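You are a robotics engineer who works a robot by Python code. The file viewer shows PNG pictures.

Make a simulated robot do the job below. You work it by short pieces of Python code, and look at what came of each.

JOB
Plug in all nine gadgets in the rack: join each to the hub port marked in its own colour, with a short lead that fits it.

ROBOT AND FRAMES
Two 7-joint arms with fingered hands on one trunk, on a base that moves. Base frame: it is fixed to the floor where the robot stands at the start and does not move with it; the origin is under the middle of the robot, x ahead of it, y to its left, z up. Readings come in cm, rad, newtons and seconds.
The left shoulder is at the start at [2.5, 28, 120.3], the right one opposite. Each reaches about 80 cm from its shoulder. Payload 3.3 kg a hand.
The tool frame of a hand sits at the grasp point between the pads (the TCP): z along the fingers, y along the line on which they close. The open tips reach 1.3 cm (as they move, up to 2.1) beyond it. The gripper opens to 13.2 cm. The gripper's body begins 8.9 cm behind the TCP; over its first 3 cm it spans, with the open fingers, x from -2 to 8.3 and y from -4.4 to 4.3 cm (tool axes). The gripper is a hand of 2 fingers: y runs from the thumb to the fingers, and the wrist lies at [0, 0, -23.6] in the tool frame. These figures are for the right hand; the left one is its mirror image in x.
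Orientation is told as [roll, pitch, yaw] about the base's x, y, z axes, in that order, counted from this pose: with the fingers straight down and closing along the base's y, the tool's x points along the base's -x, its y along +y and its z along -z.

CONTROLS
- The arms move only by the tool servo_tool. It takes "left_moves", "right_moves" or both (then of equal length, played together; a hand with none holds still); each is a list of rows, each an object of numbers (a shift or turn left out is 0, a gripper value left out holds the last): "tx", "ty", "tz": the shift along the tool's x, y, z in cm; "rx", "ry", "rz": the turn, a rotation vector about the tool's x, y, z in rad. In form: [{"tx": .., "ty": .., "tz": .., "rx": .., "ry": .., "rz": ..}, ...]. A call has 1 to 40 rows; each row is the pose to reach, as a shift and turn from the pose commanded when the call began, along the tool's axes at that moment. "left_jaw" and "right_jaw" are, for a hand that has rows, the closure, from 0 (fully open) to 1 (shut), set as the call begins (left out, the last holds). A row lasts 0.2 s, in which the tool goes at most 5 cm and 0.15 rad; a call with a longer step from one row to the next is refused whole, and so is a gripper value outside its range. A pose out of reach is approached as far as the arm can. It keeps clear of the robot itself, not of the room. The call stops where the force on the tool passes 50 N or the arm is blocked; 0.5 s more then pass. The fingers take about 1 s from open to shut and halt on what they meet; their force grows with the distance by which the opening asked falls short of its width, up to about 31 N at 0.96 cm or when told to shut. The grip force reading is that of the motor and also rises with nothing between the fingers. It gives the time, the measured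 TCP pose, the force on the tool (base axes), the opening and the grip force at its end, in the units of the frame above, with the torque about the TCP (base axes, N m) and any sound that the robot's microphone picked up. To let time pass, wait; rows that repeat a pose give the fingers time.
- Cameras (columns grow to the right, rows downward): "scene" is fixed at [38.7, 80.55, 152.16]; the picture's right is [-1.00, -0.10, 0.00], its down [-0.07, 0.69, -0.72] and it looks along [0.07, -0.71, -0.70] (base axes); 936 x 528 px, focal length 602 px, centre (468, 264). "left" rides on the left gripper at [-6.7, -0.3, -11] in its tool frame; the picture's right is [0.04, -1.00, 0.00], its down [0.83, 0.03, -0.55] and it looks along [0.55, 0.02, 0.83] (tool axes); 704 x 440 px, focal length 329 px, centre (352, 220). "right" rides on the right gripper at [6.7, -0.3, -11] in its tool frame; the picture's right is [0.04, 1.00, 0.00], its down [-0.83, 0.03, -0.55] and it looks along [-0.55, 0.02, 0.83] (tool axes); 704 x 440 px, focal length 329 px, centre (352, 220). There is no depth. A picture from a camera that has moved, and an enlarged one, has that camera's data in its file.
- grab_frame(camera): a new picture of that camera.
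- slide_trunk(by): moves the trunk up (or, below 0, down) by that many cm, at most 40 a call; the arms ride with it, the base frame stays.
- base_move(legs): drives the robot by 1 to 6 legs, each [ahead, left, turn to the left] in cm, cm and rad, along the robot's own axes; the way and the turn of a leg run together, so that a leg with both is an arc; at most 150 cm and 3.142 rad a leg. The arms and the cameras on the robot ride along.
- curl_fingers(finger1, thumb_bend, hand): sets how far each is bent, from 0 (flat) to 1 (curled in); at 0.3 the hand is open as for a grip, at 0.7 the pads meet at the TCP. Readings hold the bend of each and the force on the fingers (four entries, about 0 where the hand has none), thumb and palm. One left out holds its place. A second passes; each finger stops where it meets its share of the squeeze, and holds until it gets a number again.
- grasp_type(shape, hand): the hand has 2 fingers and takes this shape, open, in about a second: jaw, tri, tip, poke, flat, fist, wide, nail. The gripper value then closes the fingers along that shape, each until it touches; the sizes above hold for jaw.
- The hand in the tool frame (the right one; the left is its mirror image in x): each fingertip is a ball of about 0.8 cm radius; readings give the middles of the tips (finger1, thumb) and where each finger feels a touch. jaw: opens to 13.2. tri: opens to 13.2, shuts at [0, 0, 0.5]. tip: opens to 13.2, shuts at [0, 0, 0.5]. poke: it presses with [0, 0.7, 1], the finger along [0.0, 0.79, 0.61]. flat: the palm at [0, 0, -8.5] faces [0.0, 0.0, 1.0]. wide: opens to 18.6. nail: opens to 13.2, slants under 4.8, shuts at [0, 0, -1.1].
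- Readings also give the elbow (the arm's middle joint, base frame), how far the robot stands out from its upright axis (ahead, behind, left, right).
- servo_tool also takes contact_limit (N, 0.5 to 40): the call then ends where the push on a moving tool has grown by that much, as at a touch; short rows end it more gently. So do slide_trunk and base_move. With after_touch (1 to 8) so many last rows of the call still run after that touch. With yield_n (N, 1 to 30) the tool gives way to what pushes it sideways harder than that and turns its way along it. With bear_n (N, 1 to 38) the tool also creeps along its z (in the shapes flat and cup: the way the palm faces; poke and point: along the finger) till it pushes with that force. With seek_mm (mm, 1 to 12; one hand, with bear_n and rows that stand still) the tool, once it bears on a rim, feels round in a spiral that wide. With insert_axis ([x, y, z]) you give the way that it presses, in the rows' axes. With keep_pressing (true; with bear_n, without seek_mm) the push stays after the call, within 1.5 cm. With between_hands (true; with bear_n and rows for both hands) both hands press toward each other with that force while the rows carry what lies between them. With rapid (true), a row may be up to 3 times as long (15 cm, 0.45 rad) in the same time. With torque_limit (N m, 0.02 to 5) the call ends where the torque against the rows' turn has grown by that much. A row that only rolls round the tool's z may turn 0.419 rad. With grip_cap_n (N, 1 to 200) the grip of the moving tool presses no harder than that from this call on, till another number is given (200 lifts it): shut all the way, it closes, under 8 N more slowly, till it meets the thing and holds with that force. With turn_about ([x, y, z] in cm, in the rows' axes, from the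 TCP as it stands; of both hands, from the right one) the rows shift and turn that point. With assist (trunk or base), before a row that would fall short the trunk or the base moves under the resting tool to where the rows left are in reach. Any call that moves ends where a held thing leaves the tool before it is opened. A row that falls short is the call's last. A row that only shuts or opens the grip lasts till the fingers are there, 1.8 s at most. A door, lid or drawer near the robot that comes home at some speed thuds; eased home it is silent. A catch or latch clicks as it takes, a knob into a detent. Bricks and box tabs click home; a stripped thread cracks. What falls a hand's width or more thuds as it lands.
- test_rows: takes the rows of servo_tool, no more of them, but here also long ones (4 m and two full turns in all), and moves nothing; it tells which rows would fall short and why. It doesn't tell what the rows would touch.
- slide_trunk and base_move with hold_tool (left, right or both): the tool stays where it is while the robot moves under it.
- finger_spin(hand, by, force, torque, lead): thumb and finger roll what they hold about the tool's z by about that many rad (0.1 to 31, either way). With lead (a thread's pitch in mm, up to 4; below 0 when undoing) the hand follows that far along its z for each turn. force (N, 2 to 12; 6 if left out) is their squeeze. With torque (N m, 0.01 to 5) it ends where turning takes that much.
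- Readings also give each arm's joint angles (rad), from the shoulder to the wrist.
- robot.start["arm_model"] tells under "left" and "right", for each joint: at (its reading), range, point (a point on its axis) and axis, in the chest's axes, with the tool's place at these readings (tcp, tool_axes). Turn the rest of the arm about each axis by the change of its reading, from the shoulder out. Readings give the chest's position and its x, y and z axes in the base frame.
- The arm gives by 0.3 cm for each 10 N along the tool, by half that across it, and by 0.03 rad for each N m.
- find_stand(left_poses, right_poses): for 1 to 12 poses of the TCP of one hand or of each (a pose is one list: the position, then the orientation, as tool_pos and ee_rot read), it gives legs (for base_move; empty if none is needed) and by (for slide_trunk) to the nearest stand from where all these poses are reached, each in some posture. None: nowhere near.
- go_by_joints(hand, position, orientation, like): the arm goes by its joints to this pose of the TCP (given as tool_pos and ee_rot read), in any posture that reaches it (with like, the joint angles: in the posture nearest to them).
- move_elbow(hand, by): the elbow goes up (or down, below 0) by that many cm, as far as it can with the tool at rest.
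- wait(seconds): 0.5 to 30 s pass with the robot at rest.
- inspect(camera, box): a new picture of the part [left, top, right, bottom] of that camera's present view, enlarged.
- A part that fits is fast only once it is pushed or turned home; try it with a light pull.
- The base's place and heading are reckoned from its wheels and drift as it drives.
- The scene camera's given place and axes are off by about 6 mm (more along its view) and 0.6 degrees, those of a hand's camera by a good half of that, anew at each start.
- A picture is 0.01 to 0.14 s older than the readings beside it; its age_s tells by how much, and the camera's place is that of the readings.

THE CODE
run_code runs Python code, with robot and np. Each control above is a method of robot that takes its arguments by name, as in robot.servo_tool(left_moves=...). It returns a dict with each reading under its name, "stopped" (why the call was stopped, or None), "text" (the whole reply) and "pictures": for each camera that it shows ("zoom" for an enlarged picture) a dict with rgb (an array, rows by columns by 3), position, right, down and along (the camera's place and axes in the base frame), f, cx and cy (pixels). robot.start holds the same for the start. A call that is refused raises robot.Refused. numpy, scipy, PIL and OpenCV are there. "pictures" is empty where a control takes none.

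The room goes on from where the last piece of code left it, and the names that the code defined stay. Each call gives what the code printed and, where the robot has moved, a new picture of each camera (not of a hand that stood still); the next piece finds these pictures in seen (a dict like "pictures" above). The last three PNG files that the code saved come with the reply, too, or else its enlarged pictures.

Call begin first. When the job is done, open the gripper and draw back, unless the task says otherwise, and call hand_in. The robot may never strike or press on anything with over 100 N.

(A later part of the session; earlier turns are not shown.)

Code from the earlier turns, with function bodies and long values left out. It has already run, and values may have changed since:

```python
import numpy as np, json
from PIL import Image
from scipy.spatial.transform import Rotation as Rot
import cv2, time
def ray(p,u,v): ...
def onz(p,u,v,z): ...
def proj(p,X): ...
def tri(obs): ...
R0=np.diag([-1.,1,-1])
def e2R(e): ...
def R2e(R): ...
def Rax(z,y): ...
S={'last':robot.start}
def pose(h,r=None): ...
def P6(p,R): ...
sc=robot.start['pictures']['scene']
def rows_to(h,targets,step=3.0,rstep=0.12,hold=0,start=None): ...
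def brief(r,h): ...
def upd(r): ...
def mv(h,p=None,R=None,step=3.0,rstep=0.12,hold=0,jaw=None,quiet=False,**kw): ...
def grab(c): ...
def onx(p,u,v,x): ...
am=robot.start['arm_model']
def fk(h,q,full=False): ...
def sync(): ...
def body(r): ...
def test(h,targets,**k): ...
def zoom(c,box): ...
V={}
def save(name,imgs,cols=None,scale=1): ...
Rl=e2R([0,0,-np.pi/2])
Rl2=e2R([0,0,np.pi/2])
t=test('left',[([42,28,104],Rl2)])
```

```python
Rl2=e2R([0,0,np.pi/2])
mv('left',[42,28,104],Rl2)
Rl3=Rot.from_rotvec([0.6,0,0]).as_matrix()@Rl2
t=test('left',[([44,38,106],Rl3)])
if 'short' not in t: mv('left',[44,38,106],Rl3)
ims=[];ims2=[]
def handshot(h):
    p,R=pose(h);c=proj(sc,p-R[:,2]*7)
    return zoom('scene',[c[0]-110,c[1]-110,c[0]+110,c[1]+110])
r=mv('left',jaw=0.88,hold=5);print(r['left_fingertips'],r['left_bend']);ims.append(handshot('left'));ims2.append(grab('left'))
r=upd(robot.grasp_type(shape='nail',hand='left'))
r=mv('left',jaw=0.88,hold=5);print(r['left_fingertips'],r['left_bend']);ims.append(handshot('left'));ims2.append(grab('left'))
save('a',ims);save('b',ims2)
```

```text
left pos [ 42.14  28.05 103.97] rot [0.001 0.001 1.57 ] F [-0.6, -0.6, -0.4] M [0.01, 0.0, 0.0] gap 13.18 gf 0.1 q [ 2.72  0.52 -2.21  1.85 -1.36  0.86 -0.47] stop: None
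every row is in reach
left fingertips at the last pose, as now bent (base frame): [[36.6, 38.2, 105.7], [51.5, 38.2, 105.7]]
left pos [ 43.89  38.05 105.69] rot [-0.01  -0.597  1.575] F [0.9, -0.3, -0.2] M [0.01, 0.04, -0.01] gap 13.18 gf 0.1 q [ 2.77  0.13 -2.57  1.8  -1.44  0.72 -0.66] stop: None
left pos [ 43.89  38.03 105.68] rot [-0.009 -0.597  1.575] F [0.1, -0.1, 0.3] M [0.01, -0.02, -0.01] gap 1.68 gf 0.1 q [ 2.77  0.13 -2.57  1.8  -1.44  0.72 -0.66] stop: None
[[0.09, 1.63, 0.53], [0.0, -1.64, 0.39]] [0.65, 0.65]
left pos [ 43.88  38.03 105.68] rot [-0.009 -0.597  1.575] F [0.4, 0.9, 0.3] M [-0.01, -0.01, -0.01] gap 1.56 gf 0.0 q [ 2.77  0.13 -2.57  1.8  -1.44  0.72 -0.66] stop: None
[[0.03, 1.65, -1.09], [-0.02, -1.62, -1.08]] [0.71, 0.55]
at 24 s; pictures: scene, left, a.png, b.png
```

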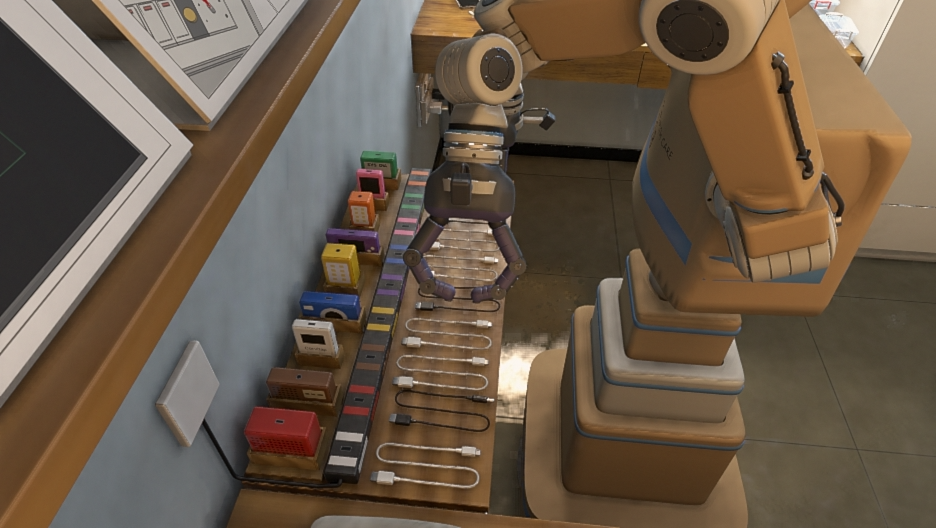

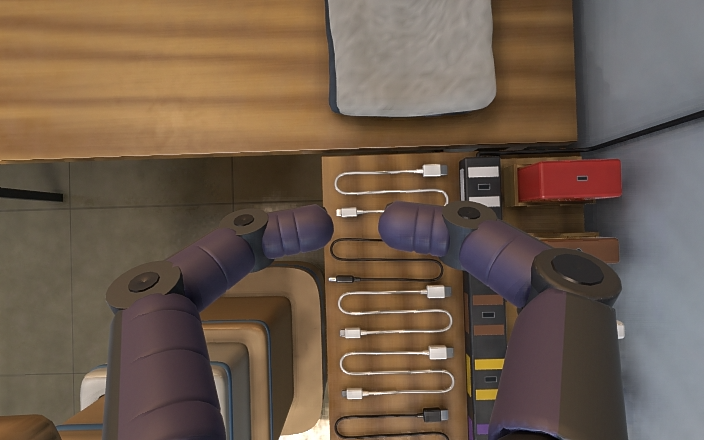

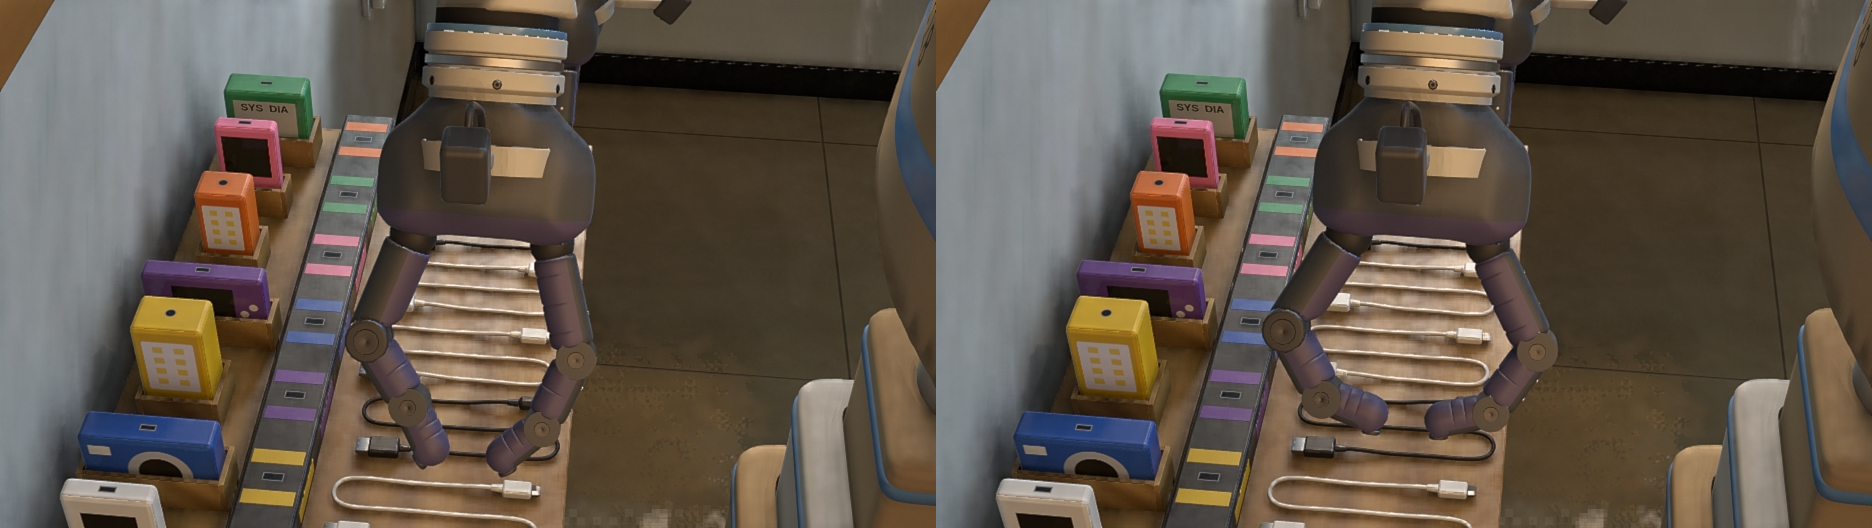

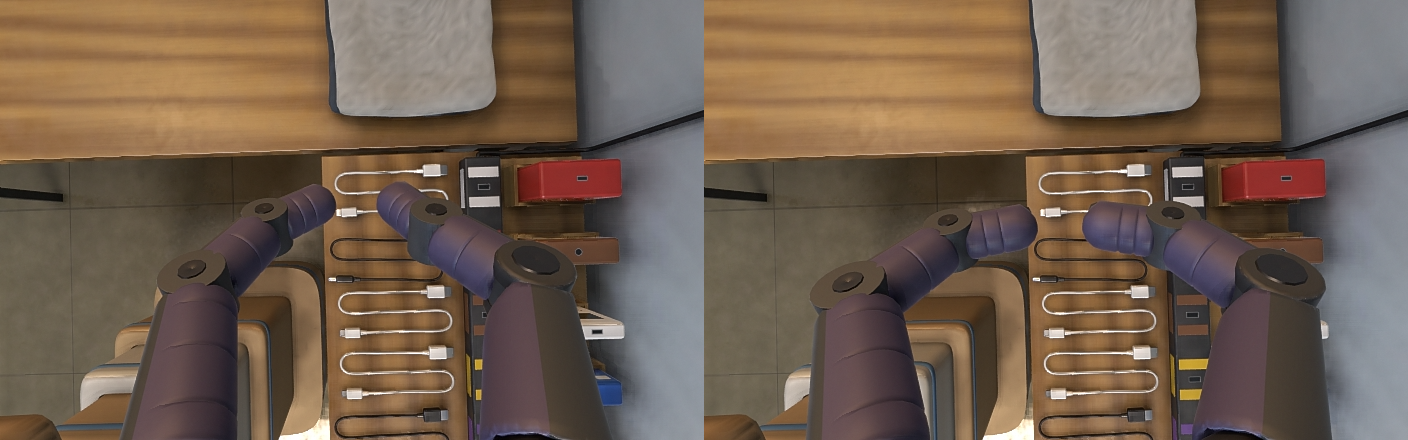

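```python
upd(robot.grasp_type(shape='jaw',hand='left'))
mv('left',[42,28,104],Rl2,jaw=0.85)
mv('left',[38,30,106],e2R([0,0,0.5]))
pl0=robot.start['pictures']['left']
print(tri([(pl0,520,48),(sc,560,358)]))
for z in (20,25,30):
    print(z,[onz(pl0,u,v,z)[:2].round(1).tolist() for u,v in [(366,70),(372,52),(390,44),(450,41),(505,42),(521,50),(525,70),(370,180),(385,190)]])
print('bench edge',[onz(pl0,u,v,75)[:2].round(1).tolist() for u,v in [(222,0),(305,395)]])
print('desk',[onz(sc,u,v,75)[:2].round(1).tolist() for u,v in [(412,35),(700,50)]],[onz(sc,u,v,0)[:2].round(1).tolist() for u,v in [(440,150),(680,162)]])
```

```text
left pos [ 41.86  27.89 104.18] rot [-0.004 -0.002  1.565] F [-0.3, -0.5, -0.2] M [0.03, -0.01, -0.01] gap 1.94 gf 0.1 q [ 2.78  0.49 -2.3   1.87 -1.27  0.9  -0.44] stop: None
left pos [ 37.98  30.1  106.16] rot [-0.005  0.001  0.499] F [-0.4, -0.2, 0.1] M [-0.03, 0.02, -0.03] gap 1.97 gf 0.0 q [ 2.93  0.58 -2.32  1.98 -1.32  0.96 -1.53] stop: None
(array([ 22.326, -24.895,  14.308]), [0.498, 0.498])
20 [[18.3, 24.4], [23.2, 22.5], [25.2, 17.1], [25.3, -0.9], [24.3, -17.5], [22.0, -22.8], [16.3, -25.4], [-20.1, 23.5], [-24.6, 17.8]]
25 [[19.1, 24.6], [23.8, 22.7], [25.7, 17.5], [25.8, 0.4], [24.9, -15.4], [22.6, -20.5], [17.2, -23.0], [-17.6, 23.7], [-21.9, 18.3]]
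30 [[19.9, 24.7], [24.4, 23.0], [26.2, 18.0], [26.3, 1.7], [25.4, -13.4], [23.3, -18.2], [18.0, -20.6], [-15.1, 23.9], [-19.2, 18.7]]
bench edge [[37.3, 46.8], [-68.4, 47.4]]
desk [[72.8, -95.0], [-11.8, -93.0]] [[73.5, -146.7], [-32.5, -147.6]]
at 30 s; pictures: scene, left
```

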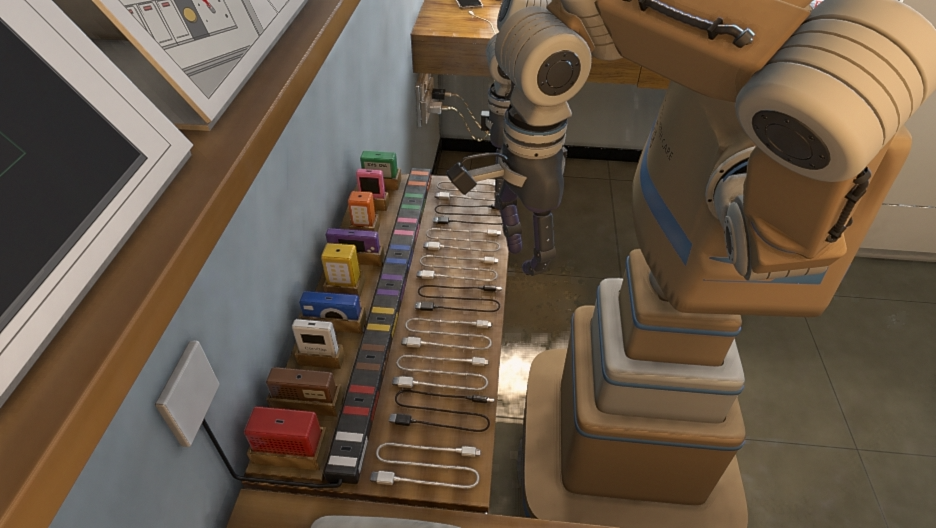

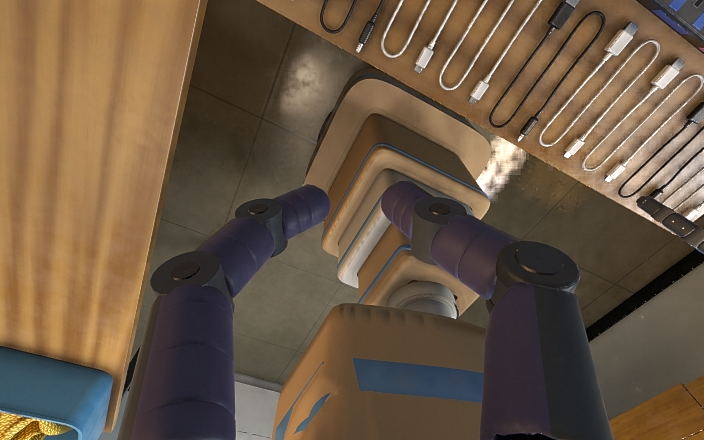

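```python
from scipy.optimize import least_squares
LIM=np.array(am['right']['range'])
_AX={h:np.array(am[h]['axis'])/np.linalg.norm(am[h]['axis'],axis=1)[:,None] for h in am}
_PT={h:np.array(am[h]['point']) for h in am}
def fkj(h,q):
    R=np.eye(3);t=np.zeros(3);pts=[];axs=[]
    for i in range(7):
        a=_AX[h][i];p=_PT[h][i];pts.append(R@p+t);axs.append(R@a)
        th=q[i]-am[h]['at'][i];K=np.array([[0,-a[2],a[1]],[a[2],0,-a[0]],[-a[1],a[0],0]])
        Ri=np.eye(3)+np.sin(th)*K+(1-np.cos(th))*K@K
        t=R@(p-Ri@p)+t;R=R@Ri
    return R@np.array(am[h]['tcp'])+t,R@np.array(am[h]['tool_axes']).T,np.array(pts),np.array(axs)
def chest(bx,by,hd,z):
    pit=0.026+(120.36-z)*0.0035;Rz=Rot.from_rotvec([0,0,hd]).as_matrix()
    return np.array([bx,by,0])+Rz@np.array([0.8+(120.36-z)*0.07,0.2,z]),Rz@Rot.from_rotvec([0,pit,0]).as_matrix()
def ik(h,P,R,q0,it=60):
    q=np.array(q0,float);mid=LIM.mean(1);half=(LIM[:,1]-LIM[:,0])/2
    for k in range(it):
        p,Rq,pts,ax=fkj(h,q)
        e=np.r_[(P-p)/20,Rot.from_matrix(R@Rq.T).as_rotvec()]
        J=np.vstack([np.cross(ax,p-pts).T/20,ax.T])
        Jp=J.T@np.linalg.inv(J@J.T+1e-3*np.eye(6))
        u=(q-mid)/half;g=-u**5*0.3*(k<it-10)
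        dq=Jp@e+(np.eye(7)-Jp@J)@g
        dq*=min(1,0.4/ (np.abs(dq).max()+1e-9));q=np.clip(q+dq,LIM[:,0],LIM[:,1])
    p,Rq,pts,ax=fkj(h,q)
    err=np.linalg.norm(P-p)+20*np.linalg.norm(Rot.from_matrix(R@Rq.T).as_rotvec())
    return q,err,pts
def marg(q): return np.minimum(q-LIM[:,0],LIM[:,1]-q).min()
rng=np.random.default_rng(0)
SEEDS=[np.array(x) for x in ([2.18,0.17,-2.03,1.93,-1.06,0.38,1.74],[0.3,0.4,0,1.5,0,0,0],[0.5,0.9,-0.8,1.5,0,0.5,1.5],[0.5,0.9,-0.8,1.5,0,-0.5,-1.5],[1.5,1.0,-1.5,1.5,0,0.5,-1.5],[1.5,1.0,-1.5,1.5,0,-0.5,1.5])]
def best_ik(h,p,R,ch,seeds=None):
    cp,C=ch;out=[]
    for s in seeds or SEEDS:
        q,err,pts=ik(h,C.T@(np.array(p)-cp),C.T@R,s,40)
        if err<0.2: out.append((round(marg(q),2),q,(C@pts[3]+cp)))
    out.sort(key=lambda x:-x[0]);return out
def sc_(a): return np.sin(np.radians(a)),np.cos(np.radians(a))
def keyposes(y):
    s,c=sc_(28);s2,c2=sc_(52)
    return {'PA':([53.5,y+2,76],Rax([c,0,-s],[0,-1,0])),'IA':([59.2,y,80],Rax([0,s,-c],[-1,0,0])),
     'PC':([43,y-3,76],Rax([-c2,0,-s2],[0,-1,0])),'IC':([67.2,y,85],Rax([0,s2,-c2],[1,0,0]))}
for k,(p,R) in keyposes(0).items(): print(k,'camera dir',R[:,0])
t0=time.time()
for hd,bx in ((0,10),(0.5,5),(1.0,5),(1.57,10)):
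  for z in (110,100):
    for dy in (10,-10,-30):
        ch=chest(bx,dy,hd,z);o=[]
        for k,(p,R) in keyposes(0).items():
            b=best_ik('right',p,R,ch);o.append(f"{k}:{b[0][0] if b else None}")
        print(hd,z,dy,o)
print(time.time()-t0)
```

```text
PA camera dir [0.469 0.    0.883]
IA camera dir [-0.    -0.883 -0.469]
PC camera dir [ 0.788  0.    -0.616]
IC camera dir [-0.     0.616  0.788]
0 110 10 ['PA:0.27', 'IA:0.48', 'PC:0.01', 'IC:0.35']
0 110 -10 ['PA:None', 'IA:0.04', 'PC:None', 'IC:None']
0 110 -30 ['PA:None', 'IA:None', 'PC:None', 'IC:None']
0 100 10 ['PA:0.08', 'IA:0.42', 'PC:0.1', 'IC:0.47']
0 100 -10 ['PA:None', 'IA:0.1', 'PC:None', 'IC:None']
0 100 -30 ['PA:None', 'IA:None', 'PC:None', 'IC:None']
0.5 110 10 ['PA:0.25', 'IA:0.42', 'PC:0.22', 'IC:0.45']
0.5 110 -10 ['PA:0.07', 'IA:0.48', 'PC:0.27', 'IC:0.39']
0.5 110 -30 ['PA:None', 'IA:None', 'PC:None', 'IC:None']
0.5 100 10 ['PA:None', 'IA:0.23', 'PC:0.17', 'IC:0.31']
0.5 100 -10 ['PA:None', 'IA:0.4', 'PC:0.34', 'IC:0.3']
0.5 100 -30 ['PA:None', 'IA:0.07', 'PC:None', 'IC:None']
1.0 110 10 ['PA:0.01', 'IA:0.38', 'PC:0.37', 'IC:0.45']
1.0 110 -10 ['PA:0.0', 'IA:0.43', 'PC:0.43', 'IC:0.38']
1.0 110 -30 ['PA:0.07', 'IA:0.47', 'PC:0.44', 'IC:0.39']
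1.0 100 10 ['PA:None', 'IA:0.27', 'PC:0.2', 'IC:0.4']
1.0 100 -10 ['PA:0.0', 'IA:0.33', 'PC:0.22', 'IC:0.21']
1.0 100 -30 ['PA:None', 'IA:0.34', 'PC:0.39', 'IC:0.19']
1.57 110 10 ['PA:None', 'IA:None', 'PC:0.29', 'IC:None']
1.57 110 -10 ['PA:None', 'IA:0.03', 'PC:0.09', 'IC:0.11']
1.57 110 -30 ['PA:None', 'IA:0.21', 'PC:0.52', 'IC:0.23']
1.57 100 10 ['PA:None', 'IA:None', 'PC:0.15', 'IC:None']
1.57 100 -10 ['PA:None', 'IA:None', 'PC:None', 'IC:None']
1.57 100 -30 ['PA:None', 'IA:0.13', 'PC:0.35', 'IC:0.07']
36.762462854385376
at 30 s; pictures: none, as the robot has not moved
```

```python
import pickle
VIEWS=[]
def view(h,tag=''):
    p=grab(h);p=dict(p);p['tool']=pose(h);p['hand']=h;p['tag']=tag;p['base']=S['last']['robot x, y, heading'];return p
def trymv(h,p,R,**k):
    t=robot.test_rows(**{h+'_moves':rows_to(h,[(p,R)])})['text']
    if 'short' in t: print('NO',p,t[:250]);return False
    mv(h,p,R,**k);return True
for p,e in [([50,-12,90],[0,0,0]),([52,-10,92],[0,0.25,0]),([52,-8,90],[0,0.1,0.6]),([54,-8,90],[0.3,0,1.1]),([52,-4,90],[0.4,0,0.3]),([52,2,90],[0.2,-0.1,0]),([50,-8,90],[0,-0.1,-0.5]),([50,-12,90],[-0.3,-0.1,-0.2]),([48,-10,94],[0,-0.3,0])]:
    if trymv('right',p,e2R(e),quiet=True):
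        upd(robot.wait(seconds=0.5));VIEWS.append(view('right'))
save('a',VIEWS,3,0.7)
p=V['a2']
print([onz(p,u,v,78.4)[:2] for u,v in [(379,143),(440,145),(439,284),(381,283),(563,149),(624,151),(609,290),(553,288),(483,192),(517,193),(515,247),(481,246)]])
```

```text
NO [52, -10, 92] right hand would fall short: row 3 (row 3: joint 3 at its end (1 is at the shoulder); short by 0.5 cm and 0.035 rad; the last pose is in reach with the trunk moved by -5.0 cm; with assist the robot looks for a place from which the rows are in reach)

NO [54, -8, 90] right hand would fall short: row 5 (row 5: joint 3 at its end (1 is at the shoulder); short by 0.3 cm and 0.052 rad; another posture of the arm reaches the last pose; with assist the robot looks for a place from which the rows are in reach)
right fin
NO [50, -12, 90] right hand would fall short: row 4 (row 4: the arm would meet the robot's body; short by 0.7 cm and 0.07 rad; the last pose is in reach with the trunk moved by 5.0 cm; with assist the robot looks for a place from which the rows are in reach)
right fi
[array([ 57.912, -14.42 ]), array([ 57.911, -13.225]), array([ 61.513, -13.224]), array([ 61.536, -14.449]), array([ 57.908, -10.811]), array([57.908, -9.61 ]), array([61.532, -9.62 ]), array([ 61.525, -10.809]), array([ 59.033, -12.354]), array([ 59.03 , -11.671]), array([ 60.435, -11.657]), array([ 60.438, -12.361])]
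at 41 s; pictures: scene, right, a.png
```

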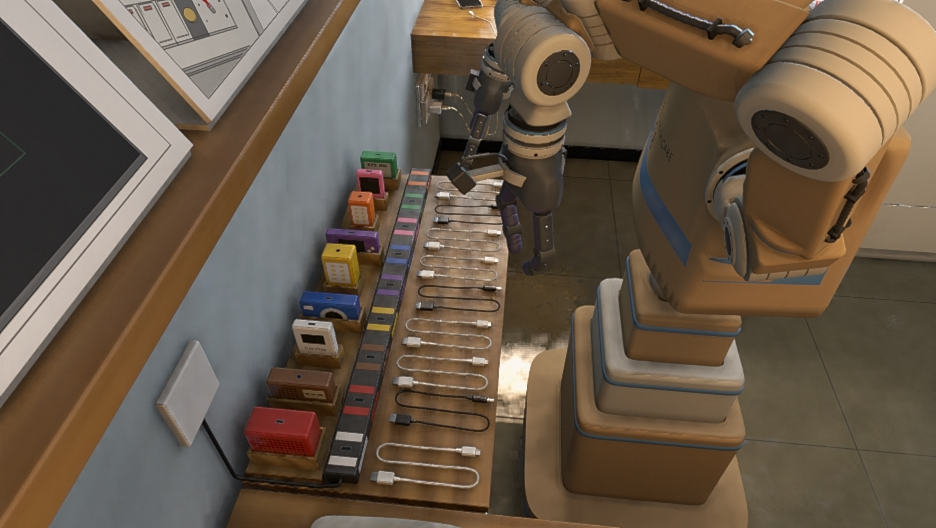

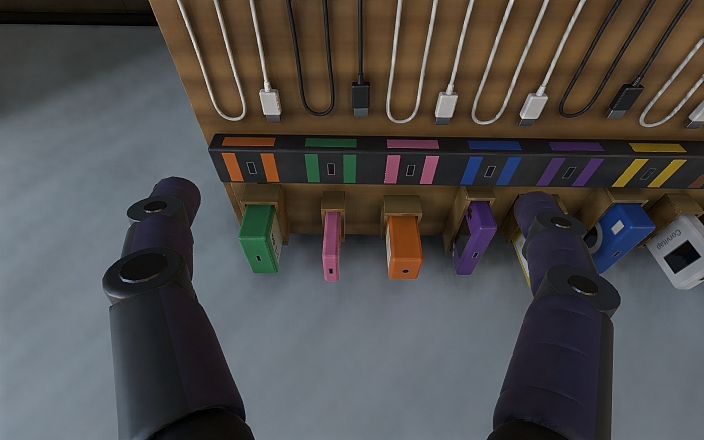

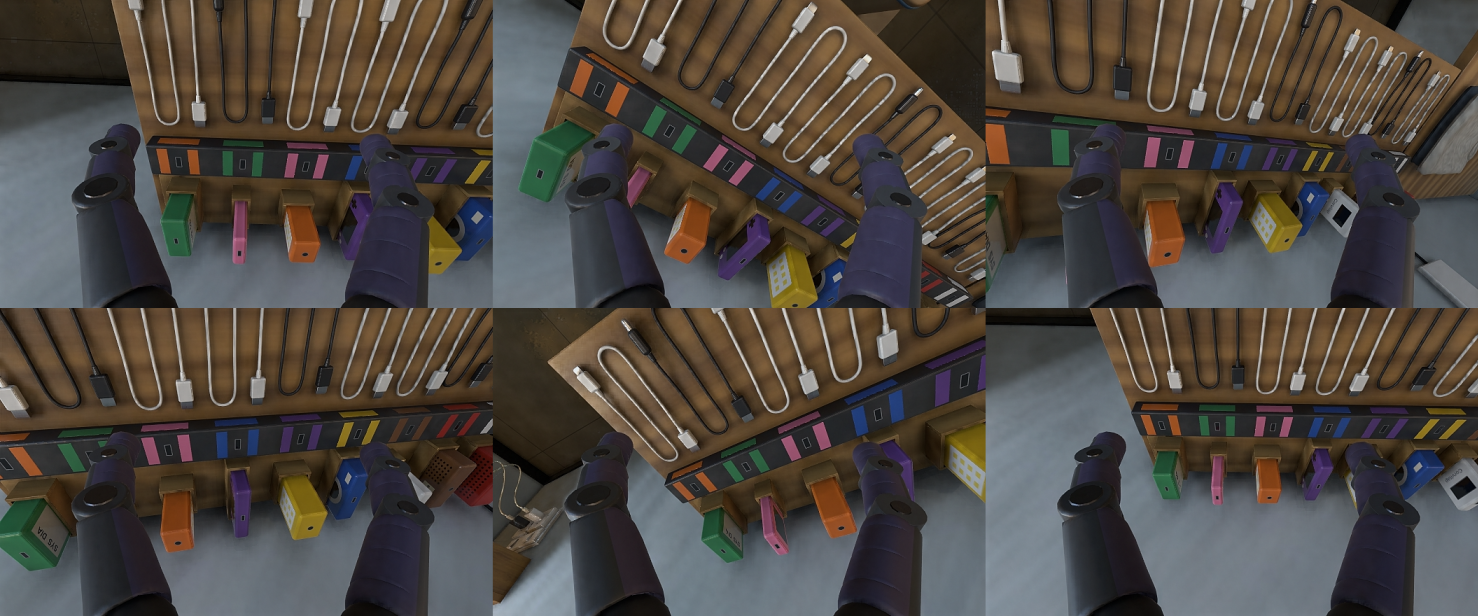

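```python
from scipy import ndimage as ndi
HUBN=['orange','green','pink','blue','purple','yellow','brown','red','white']
HUB={'x':59.7,'y':-19.65,'z':78.4,'pitch':7.65,'yaw':0.0}
def hubpt(i,dx=0,dy=0,dz=0,H=None):
    H=H or HUB;c,s=np.cos(H['yaw']),np.sin(H['yaw']);a=dx;b=i*H['pitch']+dy
    return np.array([H['x']+c*a-s*b,H['y']+s*a+c*b,H['z']+dz])
def patch(i,s,H=None): return np.array([hubpt(i,a,s*1.8+b,0,H) for a,b in ((-1.8,-.6),(1.8,-.6),(1.8,.6),(-1.8,.6))])
def projn(p,X):
    d=np.atleast_2d(X)-p['position'];z=d@p['along']
    return np.column_stack([p['cx']+p['f']*(d@p['right'])/z,p['cy']+p['f']*(d@p['down'])/z])
def polyc(q):
    x,y=q[:,0],q[:,1];x1,y1=np.roll(x,-1),np.roll(y,-1);cr=x*y1-x1*y;A=cr.sum()/2
    return np.array([((x+x1)*cr).sum(),((y+y1)*cr).sum()])/(6*A),abs(A)
def detect(p,H=None,dbg=None):
    im=p['rgb'].astype(float);Hh,W=im.shape[:2];out=[]
    for i in range(9):
        for s in (-1,1):
            X=patch(i,s,H)
            if ((X-p['position'])@p['along']).min()<3: continue
            q=projn(p,X);c,A=polyc(q)
            if A<60 or q[:,0].min()<8 or q[:,1].min()<8 or q[:,0].max()>W-8 or q[:,1].max()>Hh-8: continue
            m=int(max(8,np.sqrt(A)*0.5));x0,y0=np.maximum(q.min(0).astype(int)-m,0);x1,y1=q.max(0).astype(int)+m
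            sub=im[y0:y1,x0:x1];best=None
            for off in [(0,0),(0,.4),(0,-.4)]:
                cc=projn(p,hubpt(i,0,s*1.8+off[1],0,H))[0];col=np.median(im[int(cc[1])-1:int(cc[1])+2,int(cc[0])-1:int(cc[0])+2].reshape(-1,3),0)
                bgp=projn(p,[hubpt(i,a,s*3.8,0,H) for a in (-1,0,1)]+[hubpt(i,a,0,0,H) for a in (-1.2,1.2)]).astype(int)
                bgp[:,0]=bgp[:,0].clip(0,W-1);bgp[:,1]=bgp[:,1].clip(0,Hh-1)
                bg=np.median(im[bgp[:,1],bgp[:,0]],0);d=col-bg
                if np.linalg.norm(d)<25: continue
                t=((sub-bg)@d)/(d@d);res=np.linalg.norm(sub-bg-t[...,None]*d,axis=2)/np.linalg.norm(d)
                mk=(t>0.5)&(res<0.35);lab,n=ndi.label(mk);l=lab[int(cc[1])-y0,int(cc[0])-x0]
                if l==0: continue
                mk=ndi.binary_fill_holes(lab==l);dil=ndi.binary_dilation(mk);er=ndi.binary_erosion(mk)
                w=np.where(er,1,np.clip(t,0,1))*dil;a=w.sum()
                yy,xx=np.mgrid[:w.shape[0],:w.shape[1]];cm=np.array([(w*xx).sum()/a+x0+.5,(w*yy).sum()/a+y0+.5])
                if abs(a/A-1)<0.12 and (best is None or abs(a/A-1)<best[0]): best=(abs(a/A-1),cm)
            if best: out.append((i,s,best[1]))
    return out
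CAL={'left':np.zeros(6),'right':np.zeros(6)}
def calib(p,c):
    B=np.column_stack([p['right'],p['down'],p['along']]);B=Rot.from_matrix(B).as_matrix();q=dict(p)
    q['position']=np.array(p['position'])+B@c[:3];B2=B@Rot.from_rotvec(c[3:6]).as_matrix()
    q['right'],q['down'],q['along']=B2.T;return q
RV=[V['a'],V['b']]+VIEWS
def ba(views,h,fixH=False,dets=None):
    dets=dets or [detect(calib(v,CAL[h])) for v in views]
    def unpack(x):
        H=dict(HUB) if fixH else dict(zip(['x','y','z','pitch','yaw'],x[6:11]));return x[:6],H
    def res(x):
        c,H=unpack(x);o=[]
        for v,d in zip(views,dets):
            q=calib(v,c)
            for i,s,uv in d:o+=list(polyc(projn(q,patch(i,s,H)))[0]-uv)
        return np.r_[o,x[:3]/0.4*0.3,x[3:6]/0.007*0.3]
    x0=np.r_[CAL[h],[HUB[k] for k in ['x','y','z','pitch','yaw']]]
    s=least_squares(res,x0,loss='soft_l1',f_scale=0.5);c,H=unpack(s.x)
    rr=s.fun[:-6].reshape(-1,2);k=0
    for d in dets: print(len(d),rr[k:k+len(d)].mean(0) if d else '',rr[k:k+len(d)].std(0) if d else '');k+=len(d)
    print(c,H);return c,H
for it in range(2):
    CAL['right'],HUB=ba(RV,'right')
```

```text
9 [-0.073  0.148] [0.488 0.579]
9 [-0.049 -1.628] [0.544 0.283]
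7 [0.777 0.513] [0.555 0.073]
12 [-0.362 -0.06 ] [0.459 0.189]
11 [0.222 0.172] [0.351 0.31 ]
14 [-0.314 -0.006] [0.43  0.187]
9 [-0.387  0.031] [0.273 0.365]
12 [0.947 0.024] [0.14  0.118]
[-0.204  0.134 -0.374  0.004  0.001 -0.002] {'x': np.float64(59.470288249750624), 'y': np.float64(-19.86341215376145), 'z': np.float64(78.89829781506184), 'pitch': np.float64(7.658647707024715), 'yaw': np.float64(0.0030657744826559567)}
9 [-0.082  0.156] [0.468 0.568]
9 [-0.037 -1.584] [0.548 0.286]
7 [0.764 0.477] [0.544 0.082]
12 [-0.367 -0.058] [0.462 0.186]
11 [0.216 0.186] [0.348 0.278]
14 [-0.311 -0.009] [0.431 0.185]
9 [-0.386  0.038] [0.266 0.366]
12 [0.939 0.025] [0.135 0.123]
[-0.204  0.134 -0.375  0.004  0.001 -0.002] {'x': np.float64(59.47064502141627), 'y': np.float64(-19.86345771819456), 'z': np.float64(78.89995861631667), 'pitch': np.float64(7.658599102041539), 'yaw': np.float64(0.0030969243662075335)}
at 41 s; pictures: none, as the robot has not moved
```

```python
def pnp(v,d,H=None,prior=(0.15,0.005),extra=None):
    def res(x):
        q=calib(v,x);o=[]
        for i,s,uv in d:o+=list(polyc(projn(q,patch(i,s,H)))[0]-uv)
        return np.r_[o,x[:3]/prior[0]*0.15,x[3:6]/prior[1]*0.15]
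    s=least_squares(res,np.zeros(6),loss='soft_l1',f_scale=0.3);return s.x,s.fun[:-6].reshape(-1,2)
for v in RV:
    q=calib(v,CAL['right']);d=detect(q);x,rr=pnp(q,d,prior=(0.3,0.01));print(x[:3],x[3:]*1000,rr.std(0))
print(RV[3]['position'],RV[3]['right'],RV[3]['tool'], RV[3]['age_s'])
for v in VIEWS:
    p,R=v['tool'];print(R.T@(v['position']-p),R.T@v['right'],R.T@v['along'])
```

```text
[0.03  0.022 0.001] [-0.5   -1.513 -2.31 ] [0.441 0.414]
[ 0.031 -0.044  0.059] [ 2.12  -0.701 -1.192] [0.238 0.243]
[0.093 0.028 0.112] [-0.62  -0.5    0.036] [0.112 0.08 ]
[-0.069 -0.033 -0.038] [-0.738  0.975 -0.458] [0.119 0.084]
[ 0.026 -0.     0.05 ] [-0.557 -0.191  0.904] [0.187 0.26 ]
[ 0.034 -0.004 -0.056] [-0.113 -1.807  0.774] [0.107 0.101]
[ 0.043 -0.026 -0.093] [-1.671 -3.001 -1.973] [0.153 0.09 ]
[ 0.048 -0.003  0.038] [-0.105  1.379 -0.256] [0.101 0.105]
[ 47.39 -11.3  101.6 ] [-0.574  0.819  0.004] (array([52.04, -8.06, 89.94]), array([[-0.836, -0.542, -0.081],
       [-0.54 ,  0.84 , -0.052],
       [ 0.096,  0.   , -0.995]])) 0.025
[  6.792  -0.36  -11.115] [0.042 0.999 0.001] [-0.553  0.022  0.833]
[  6.755  -0.201 -11.063] [0.039 0.999 0.   ] [-0.553  0.022  0.833]
[  6.771  -0.131 -11.096] [0.041 0.999 0.001] [-0.553  0.022  0.833]
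[  6.623  -0.31  -11.027] [0.04  0.999 0.001] [-0.552  0.021  0.834]
[  6.756  -0.158 -11.096] [ 0.041  0.999 -0.002] [-0.553  0.024  0.833]
[  6.599  -0.355 -11.033] [0.04  0.999 0.   ] [-0.551  0.022  0.834]
at 41 s; pictures: none, as the robot has not moved
```

```python
# world frame = hub aligned
OFF={'R':Rot.from_rotvec([0,0,-HUB['yaw']]).as_matrix()}
p0=np.array([HUB['x'],HUB['y'],HUB['z']]);OFF['t']=p0-OFF['R']@p0
HUB={k:float(v) for k,v in HUB.items()};HUB['yaw']=0.0
def pose(h,r=None):
    r=r or S['last']; return OFF['R']@np.array(r[h+'_tool_pos'],float)+OFF['t'], OFF['R']@e2R(r[h+'_ee_rot'])
def toB(p,R): return OFF['R'].T@(np.array(p,float)-OFF['t']),OFF['R'].T@R
def toW(p,h):
    q=calib(p,CAL[h]);q['position']=OFF['R']@q['position']+OFF['t']
    for k in ('right','down','along'):q[k]=OFF['R']@q[k]
    q['hand']=h;return q
sync()
def shot(h,verbose=True,prior=(0.1,0.002)):
    v=toW(grab(h),h);d=detect(v);x=np.zeros(6)
    if len(d)>=1:
        x,rr=pnp(v,d,prior=prior)
        if verbose:print('pnp n',len(d),'dx',x[:3],'mrad',x[3:]*1000,'rms',rr.std().round(2))
    elif verbose: print('pnp none')
    w=calib(v,x);w['corr']=x;w['tool']=pose(h);w['n']=len(d);w['raw']=v;return w
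def zm(w,box):
    z=dict(zoom(w['hand'],box))
    for k in ('position','right','down','along','hand','tool'):z[k]=w[k]
    return z
def zat(w,X,cm=4.0):
    c=proj(w,X);d=(np.array(X)-w['position'])@w['along'];hh=max(cm/2*w['f']/d,37);hw=hh*1.6
    Hh,W=w['rgb'].shape[:2];hh=min(hh,Hh/2);hw=min(hw,W/2)
    cx=np.clip(c[0],hw,W-hw);cy=np.clip(c[1],hh,Hh-hh)
    return zm(w,[cx-hw,cy-hh,cx+hw,cy+hh])
trymv('right',[46,-6,82],e2R([0,0,0]));upd(robot.wait(seconds=0.5))
w1=shot('right');A1=zat(w1,[53.5,-9.6,76],3);C1=zat(w1,[43,-7,76],3);B1=zat(w1,[43,-14.6,76],3)
trymv('right',[47,-17,83],e2R([0.45,0,0.3]));upd(robot.wait(seconds=0.5))
w2=shot('right');A2=zat(w2,[53.5,-9.6,76],3);C2=zat(w2,[43,-7,76],3);B2=zat(w2,[43,-14.6,76],3)
save('a',[A1,A2]);save('b',[C1,C2]);save('c',[B1,B2])
```

```text
right pos [46.09 -6.05 82.07] rot [-0.002  0.     0.004] F [1.4, 0.3, -0.1] M [0.01, 0.02, -0.01] gap 13.19 gf 0.0 q [ 2.03 -0.06 -2.06  1.56 -1.06  0.4   1.62] stop: None
pnp n 7 dx [ 0.009 -0.024 -0.125] mrad [-0.09  -1.474 -0.125] rms 0.11
right pos [ 46.94 -17.03  83.  ] rot [ 0.446 -0.002  0.308] F [-0.9, -0.2, -0.3] M [-0.04, 0.0, 0.02] gap 13.19 gf 0.2 q [ 2.01  0.59 -2.17  1.72 -0.78  0.55  0.93] stop: None
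pnp n 9 dx [-0.021  0.079  0.04 ] mrad [-0.899  0.118  0.474] rms 0.22
at 45 s; pictures: scene, right, a.png, b.png, c.png
```

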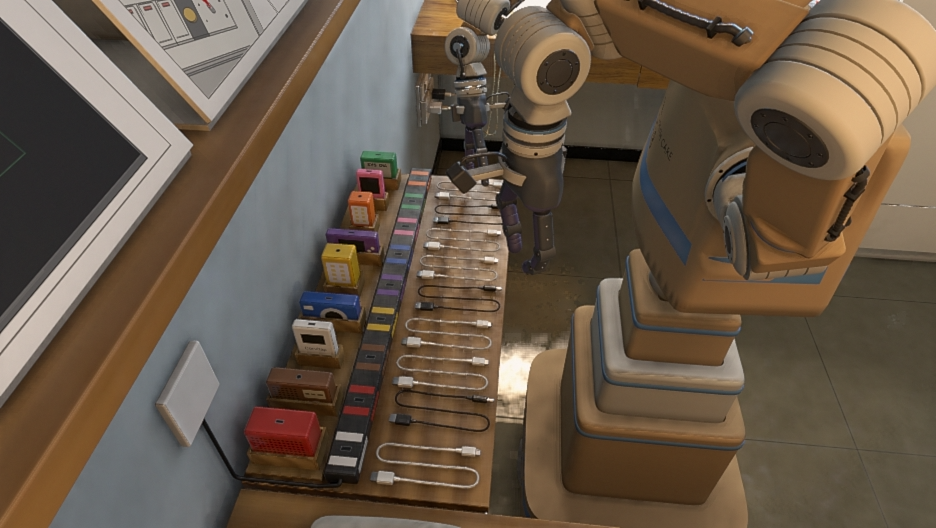

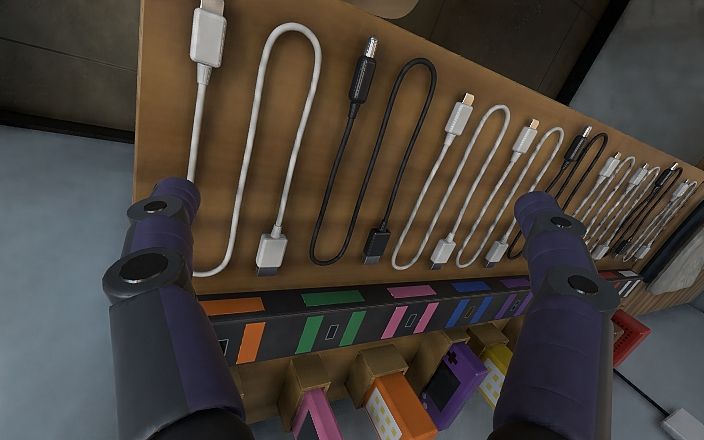

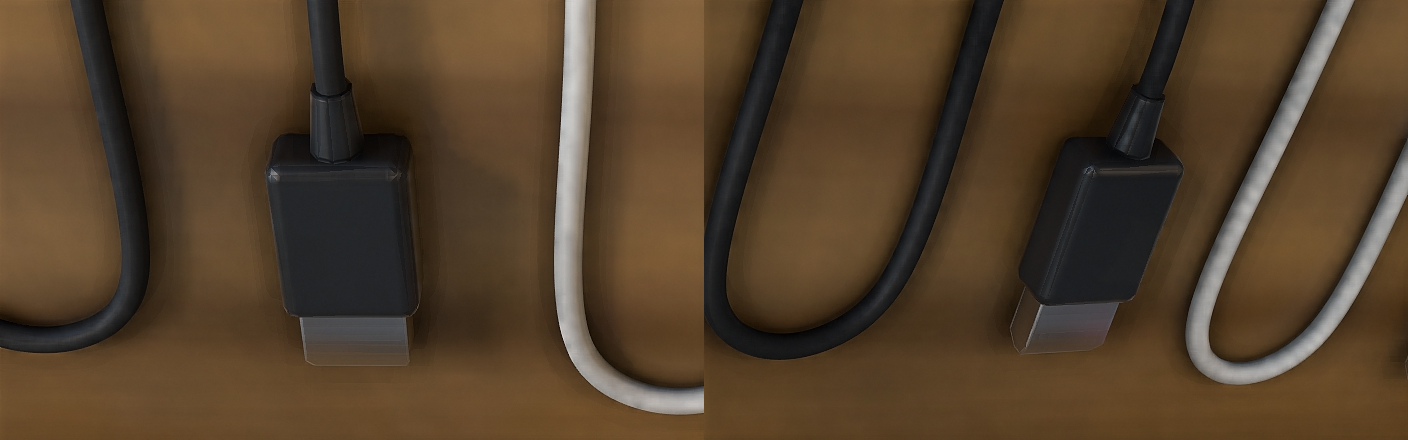

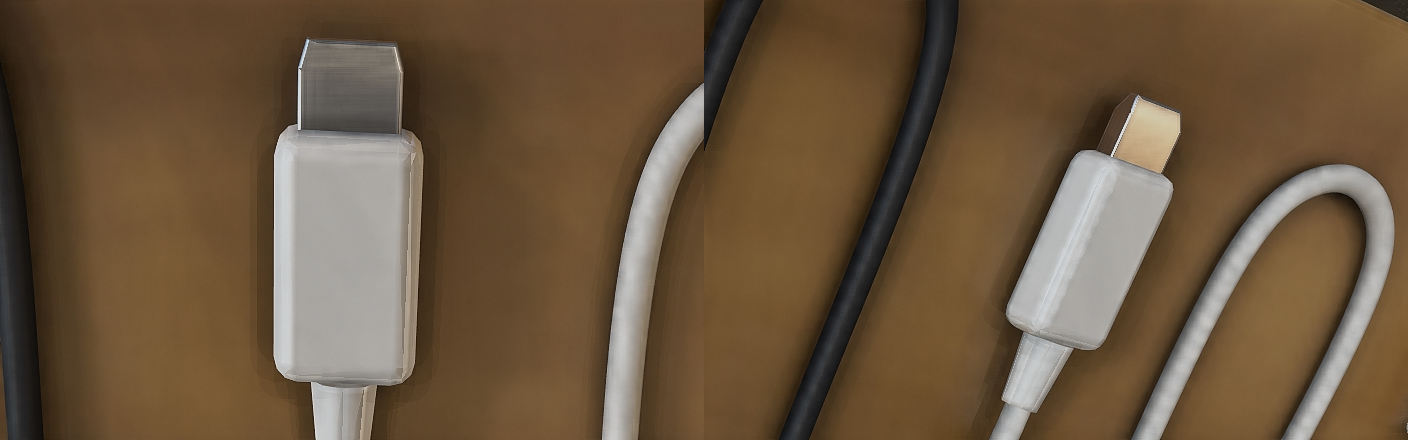

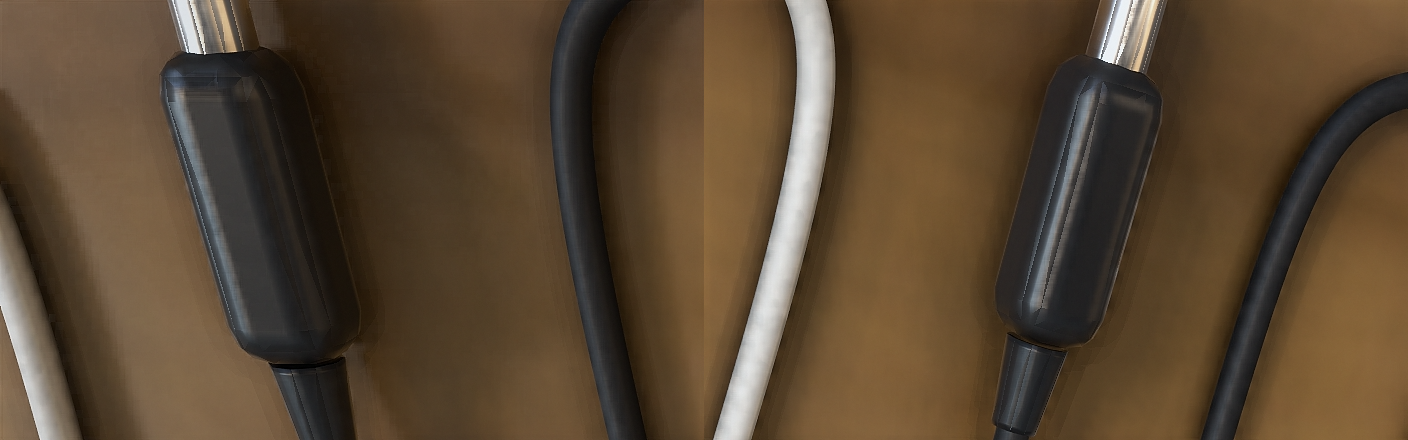

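```python
for n,a,b in [('tipL',(307,40),(434,96)),('tipR',(397,46),(475,114)),('chL',(300,68),(430,113)),('chR',(402,73),(476,135)),('rearL',(293,372),(347,330)),('rearR',(402,376),(395,341)),('frL',(293,143),(409,165)),('frR',(408,148),(465,182))]:
    print('C',n,*tri([(C1,*a),(C2,*b)]))
for n,a,b in [('tipL',(309,365),(320,353)),('tipR',(408,365),(393,350)),('rearL',(275,175),(386,173)),('rearR',(396,175),(476,172))]:
    print('A',n,*tri([(A1,*a),(A2,*b)]))
print('corner',tri([(calib(V['b'],CAL['right']),149,82),(calib(VIEWS[4],CAL['right']),76,80)]))
# model drawing
PL={'A':dict(L=2.4,W=1.6,T=0.9,l=1.1,w=1.2,t=0.45),'C':dict(L=2.1,W=1.25,T=0.85,l=0.75,w=0.84,t=0.4),'B':dict(L=2.4,W=1.0,T=1.0,l=1.0,w=0.55,t=0.55)}
def sph(n=60):
    i=np.arange(n)+.5;ph=np.arccos(1-2*i/n);th=np.pi*(1+5**.5)*i
    return np.column_stack([np.cos(th)*np.sin(ph),np.sin(th)*np.sin(ph),np.cos(ph)])
SPH=np.vstack([sph(80),np.eye(3),-np.eye(3)])
def parts(k,d=None):
    # plug frame: origin body centre, x toward tip, y width, z thickness
    d=d or PL[k];L,W,T,l,w,t=[d[a] for a in 'LWTlwt'];r=0.17
    an=np.linspace(0,2*np.pi,24,endpoint=False)
    ring=lambda x,rr:np.column_stack([np.full(24,x),rr*np.cos(an),rr*np.sin(an)])
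    if k=='B':
        body=np.vstack([ring(s*(L/2-.2),W/2) for s in(-1,1)]+[ring(s*(L/2-.06),W/2-.06) for s in(-1,1)]+[ring(s*L/2,W/2-.2) for s in(-1,1)])
        tg=np.vstack([ring(L/2,w/2),ring(L/2+l-.2,w/2),ring(L/2+l,w/2-.1)])
    else:
        body=np.vstack([np.array([a*(L/2-r),b*(W/2-r),c*(T/2-r)])+r*SPH for a in(-1,1) for b in(-1,1) for c in(-1,1)])
        tg=np.array([[x,b*(w/2-e),c*(t/2-e)] for x,e in((L/2,0),(L/2+l-.22,0),(L/2+l,.06)) for b in(-1,1) for c in(-1,1)])
    rel=np.vstack([ring(-L/2,.3),ring(-L/2-.9,.21)])
    return [body,tg,rel]
def draw(p,k,c,R,d=None,col=(0,255,0),im=None):
    im=p['rgb'].copy() if im is None else im
    for X in parts(k,d):
        q=projn(p,c+X@R.T)-.5;h=cv2.convexHull(q.astype(np.float32))[:,0]
        cv2.polylines(im,[(h*16).astype(np.int32)],True,col,1,cv2.LINE_AA,4)
    return im
```

```text
C tipL [41.531 -7.363 76.724] [0.016, 0.016]
C tipR [41.547 -6.658 76.704] [0.017, 0.017]
C chL [41.71  -7.412 76.823] [0.006, 0.006]
C chR [41.732 -6.61  76.799] [0.023, 0.023]
C rearL [44.019 -7.437 77.047] [0.011, 0.011]
C rearR [44.027 -6.526 76.925] [0.009, 0.009]
C frL [42.25  -7.458 76.9  ] [0.009, 0.009]
C frR [42.235 -6.546 76.89 ] [0.005, 0.005]
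A tipL [ 54.925 -10.031  76.901] [0.003, 0.003]
A tipR [54.895 -8.895 76.893] [0.015, 0.015]
A rearL [ 52.143 -10.218  76.978] [0.018, 0.018]
A rearR [52.046 -8.92  77.03 ] [0.02, 0.02]
corner (array([ 39.877, -24.776,  76.267]), [0.109, 0.109])
at 45 s; pictures: none, as the robot has not moved
```

```python
def outline(p,k,c,R,d=None,sp=7,use=(0,1,2),occ=None):
    Ps=parts(k,d);hs=[];out=[]
    for X in Ps:
        q=projn(p,c+X@R.T);idx=cv2.convexHull(q.astype(np.float32),returnPoints=False)[:,0];hs.append((q,idx))
    Hh,W=p['rgb'].shape[:2]
    for j in use:
        q,idx=hs[j];cen=q[idx].mean(0);acc=0
        for a,b in zip(idx,np.roll(idx,-1)):
            e=q[b]-q[a];Ln=np.linalg.norm(e)
            if Ln<1e-6: continue
            n=np.array([e[1],-e[0]])/Ln
            if n@(q[a]-cen)<0:n=-n
            while acc<Ln:
                t=acc/Ln;uv=q[a]+e*t;acc+=sp
                if not(3<uv[0]<W-3 and 3<uv[1]<Hh-3):continue
                if occ is not None and occ[int(uv[1]),int(uv[0])]:continue
                if any(cv2.pointPolygonTest(hs[m][0][hs[m][1]].astype(np.float32),(float(uv[0]),float(uv[1])),True)>-2 for m in range(3) if m!=j):continue
                if j==2 and abs(n@(q[24:].mean(0)-q[:24].mean(0)))>0.6*np.linalg.norm(q[24:].mean(0)-q[:24].mean(0)):continue
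                out.append((j,a,b,t,uv,n))
            acc-=Ln
    return out
def feat(p):
    if 'feat' not in p:
        im=cv2.GaussianBlur(p['rgb'].astype(np.float32),(0,0),1.0)+12
        L=np.log(im.mean(2));a=np.log(im[...,0]/im[...,2]);b=np.log(im[...,1]**2/im[...,0]/im[...,2])
        p['feat']=np.dstack([L*0.6,a*1.3,b*1.0])
    return p['feat']
def search(p,ol,rad):
    F=feat(p);uv=np.array([o[4] for o in ol]);n=np.array([o[5] for o in ol]);s=np.arange(-rad-2,rad+2.1,1.)
    xy=uv[:,None]+n[:,None]*s[None,:,None]-.5
    v=cv2.remap(F,xy[...,0].astype(np.float32),xy[...,1].astype(np.float32),cv2.INTER_LINEAR,borderMode=cv2.BORDER_REPLICATE)
    g=np.linalg.norm(v[:,4:]-v[:,:-4],axis=2);ss=s[2:-2];gw=g*np.exp(-.5*(ss/(rad*0.9))**2);j=gw.argmax(1)
    return uv+n*ss[j][:,None],np.clip(g[np.arange(len(j)),j]/0.3,0,1)
def fitplug(ps,k,c,R,sig=(1,1,1,.2,.2,.2),rads=(24,16,10,6,4),dims=None,d=None,use=(0,1,2),occ=None,fr=None):
    # sig: prior sd of shift (in axes fr, default plug axes) and turn (plug axes)
    d0=dict(d or PL[k]);dims=dims or '';x=np.zeros(6+len(dims));sig=np.r_[sig,[0.2]*len(dims)];fr=R if fr is None else fr
    def un(x):
        dd=dict(d0)
        for i,a in enumerate(dims):dd[a]=d0[a]+x[6+i]
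        if k=='B':dd['T']=dd['W'];dd['t']=dd['w']
        return c+fr@x[:3],R@Rot.from_rotvec(x[3:6]).as_matrix(),dd
    for rad in rads:
        cc,RR,dd=un(x);data=[]
        for m,p in enumerate(ps):
            ol=outline(p,k,cc,RR,dd,use=use,occ=None if occ is None else occ[m])
            if not ol: continue
            tg,w=search(p,ol,rad);offs=np.cumsum([0]+[len(a) for a in parts(k,dd)])
            data.append((p,np.array([offs[o[0]]+o[1] for o in ol]),np.array([offs[o[0]]+o[2] for o in ol]),np.array([o[3] for o in ol])[:,None],np.array([o[5] for o in ol]),tg,w))
        def res(x):
            cc,RR,dd=un(x);X=np.vstack(parts(k,dd));o=[]
            for p,a,b,t,n,tg,w in data:
                q=projn(p,cc+(X[a]*(1-t)+X[b]*t)@RR.T);o.append(((q-tg)*n).sum(1)*w)
            return np.concatenate(o)
        sc0=max(1.5,rad/4)
        def full(x):
            r=res(x);r=np.sign(r)*sc0*np.sqrt(np.log1p((r/sc0)**2))
            return np.r_[r,x/sig*sc0*2]
        x=least_squares(full,x,x_scale=sig,max_nfev=15).x
    r=res(x);cc,RR,dd=un(x)
    return cc,RR,dd,(np.abs(r)<2.5).mean()
def Ryaw(a): return Rot.from_rotvec([0,0,a]).as_matrix()
ims=[]
for k,ps,c,R,dm in [('A',[A1,A2],[53.1,-9.55,76.55],Ryaw(0),'LWTlwt'),('C',[C1,C2],[43.15,-7.0,76.5],Ryaw(np.pi),'LWTlwt'),('B',[B1,B2],[43.15,-14.7,76.55],Ryaw(np.pi),'LWw')]:
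    cc,RR,dd,ql=fitplug(ps,k,np.array(c),R,dims=dm,rads=(30,24,16,10,6,4,4));print(k,cc,Rot.from_matrix(RR).as_euler('xyz'),{a:round(float(b),3) for a,b in dd.items()},ql)
    ims+=[draw(p,k,cc,RR,dd) for p in ps]
save('a',ims,2)
```

```text
A [53.012 -9.545 76.731] [-0.014  0.004  0.036] {'L': 2.141, 'W': 1.481, 'T': 0.802, 'l': 0.86, 'w': 1.207, 't': 0.449} 0.9468599033816425
C [43.159 -7.02  76.678] [ 0.023  0.002 -3.141] {'L': 1.964, 'W': 1.196, 'T': 0.665, 'l': 0.654, 'w': 0.836, 't': 0.259} 0.9919354838709677
B [ 42.767 -14.896  76.819] [-0.123  0.    -3.106] {'L': 2.224, 'W': 1.028, 'T': 1.028, 'l': 1.0, 'w': 0.388, 't': 0.388} 0.96
at 45 s; pictures: a.png
```

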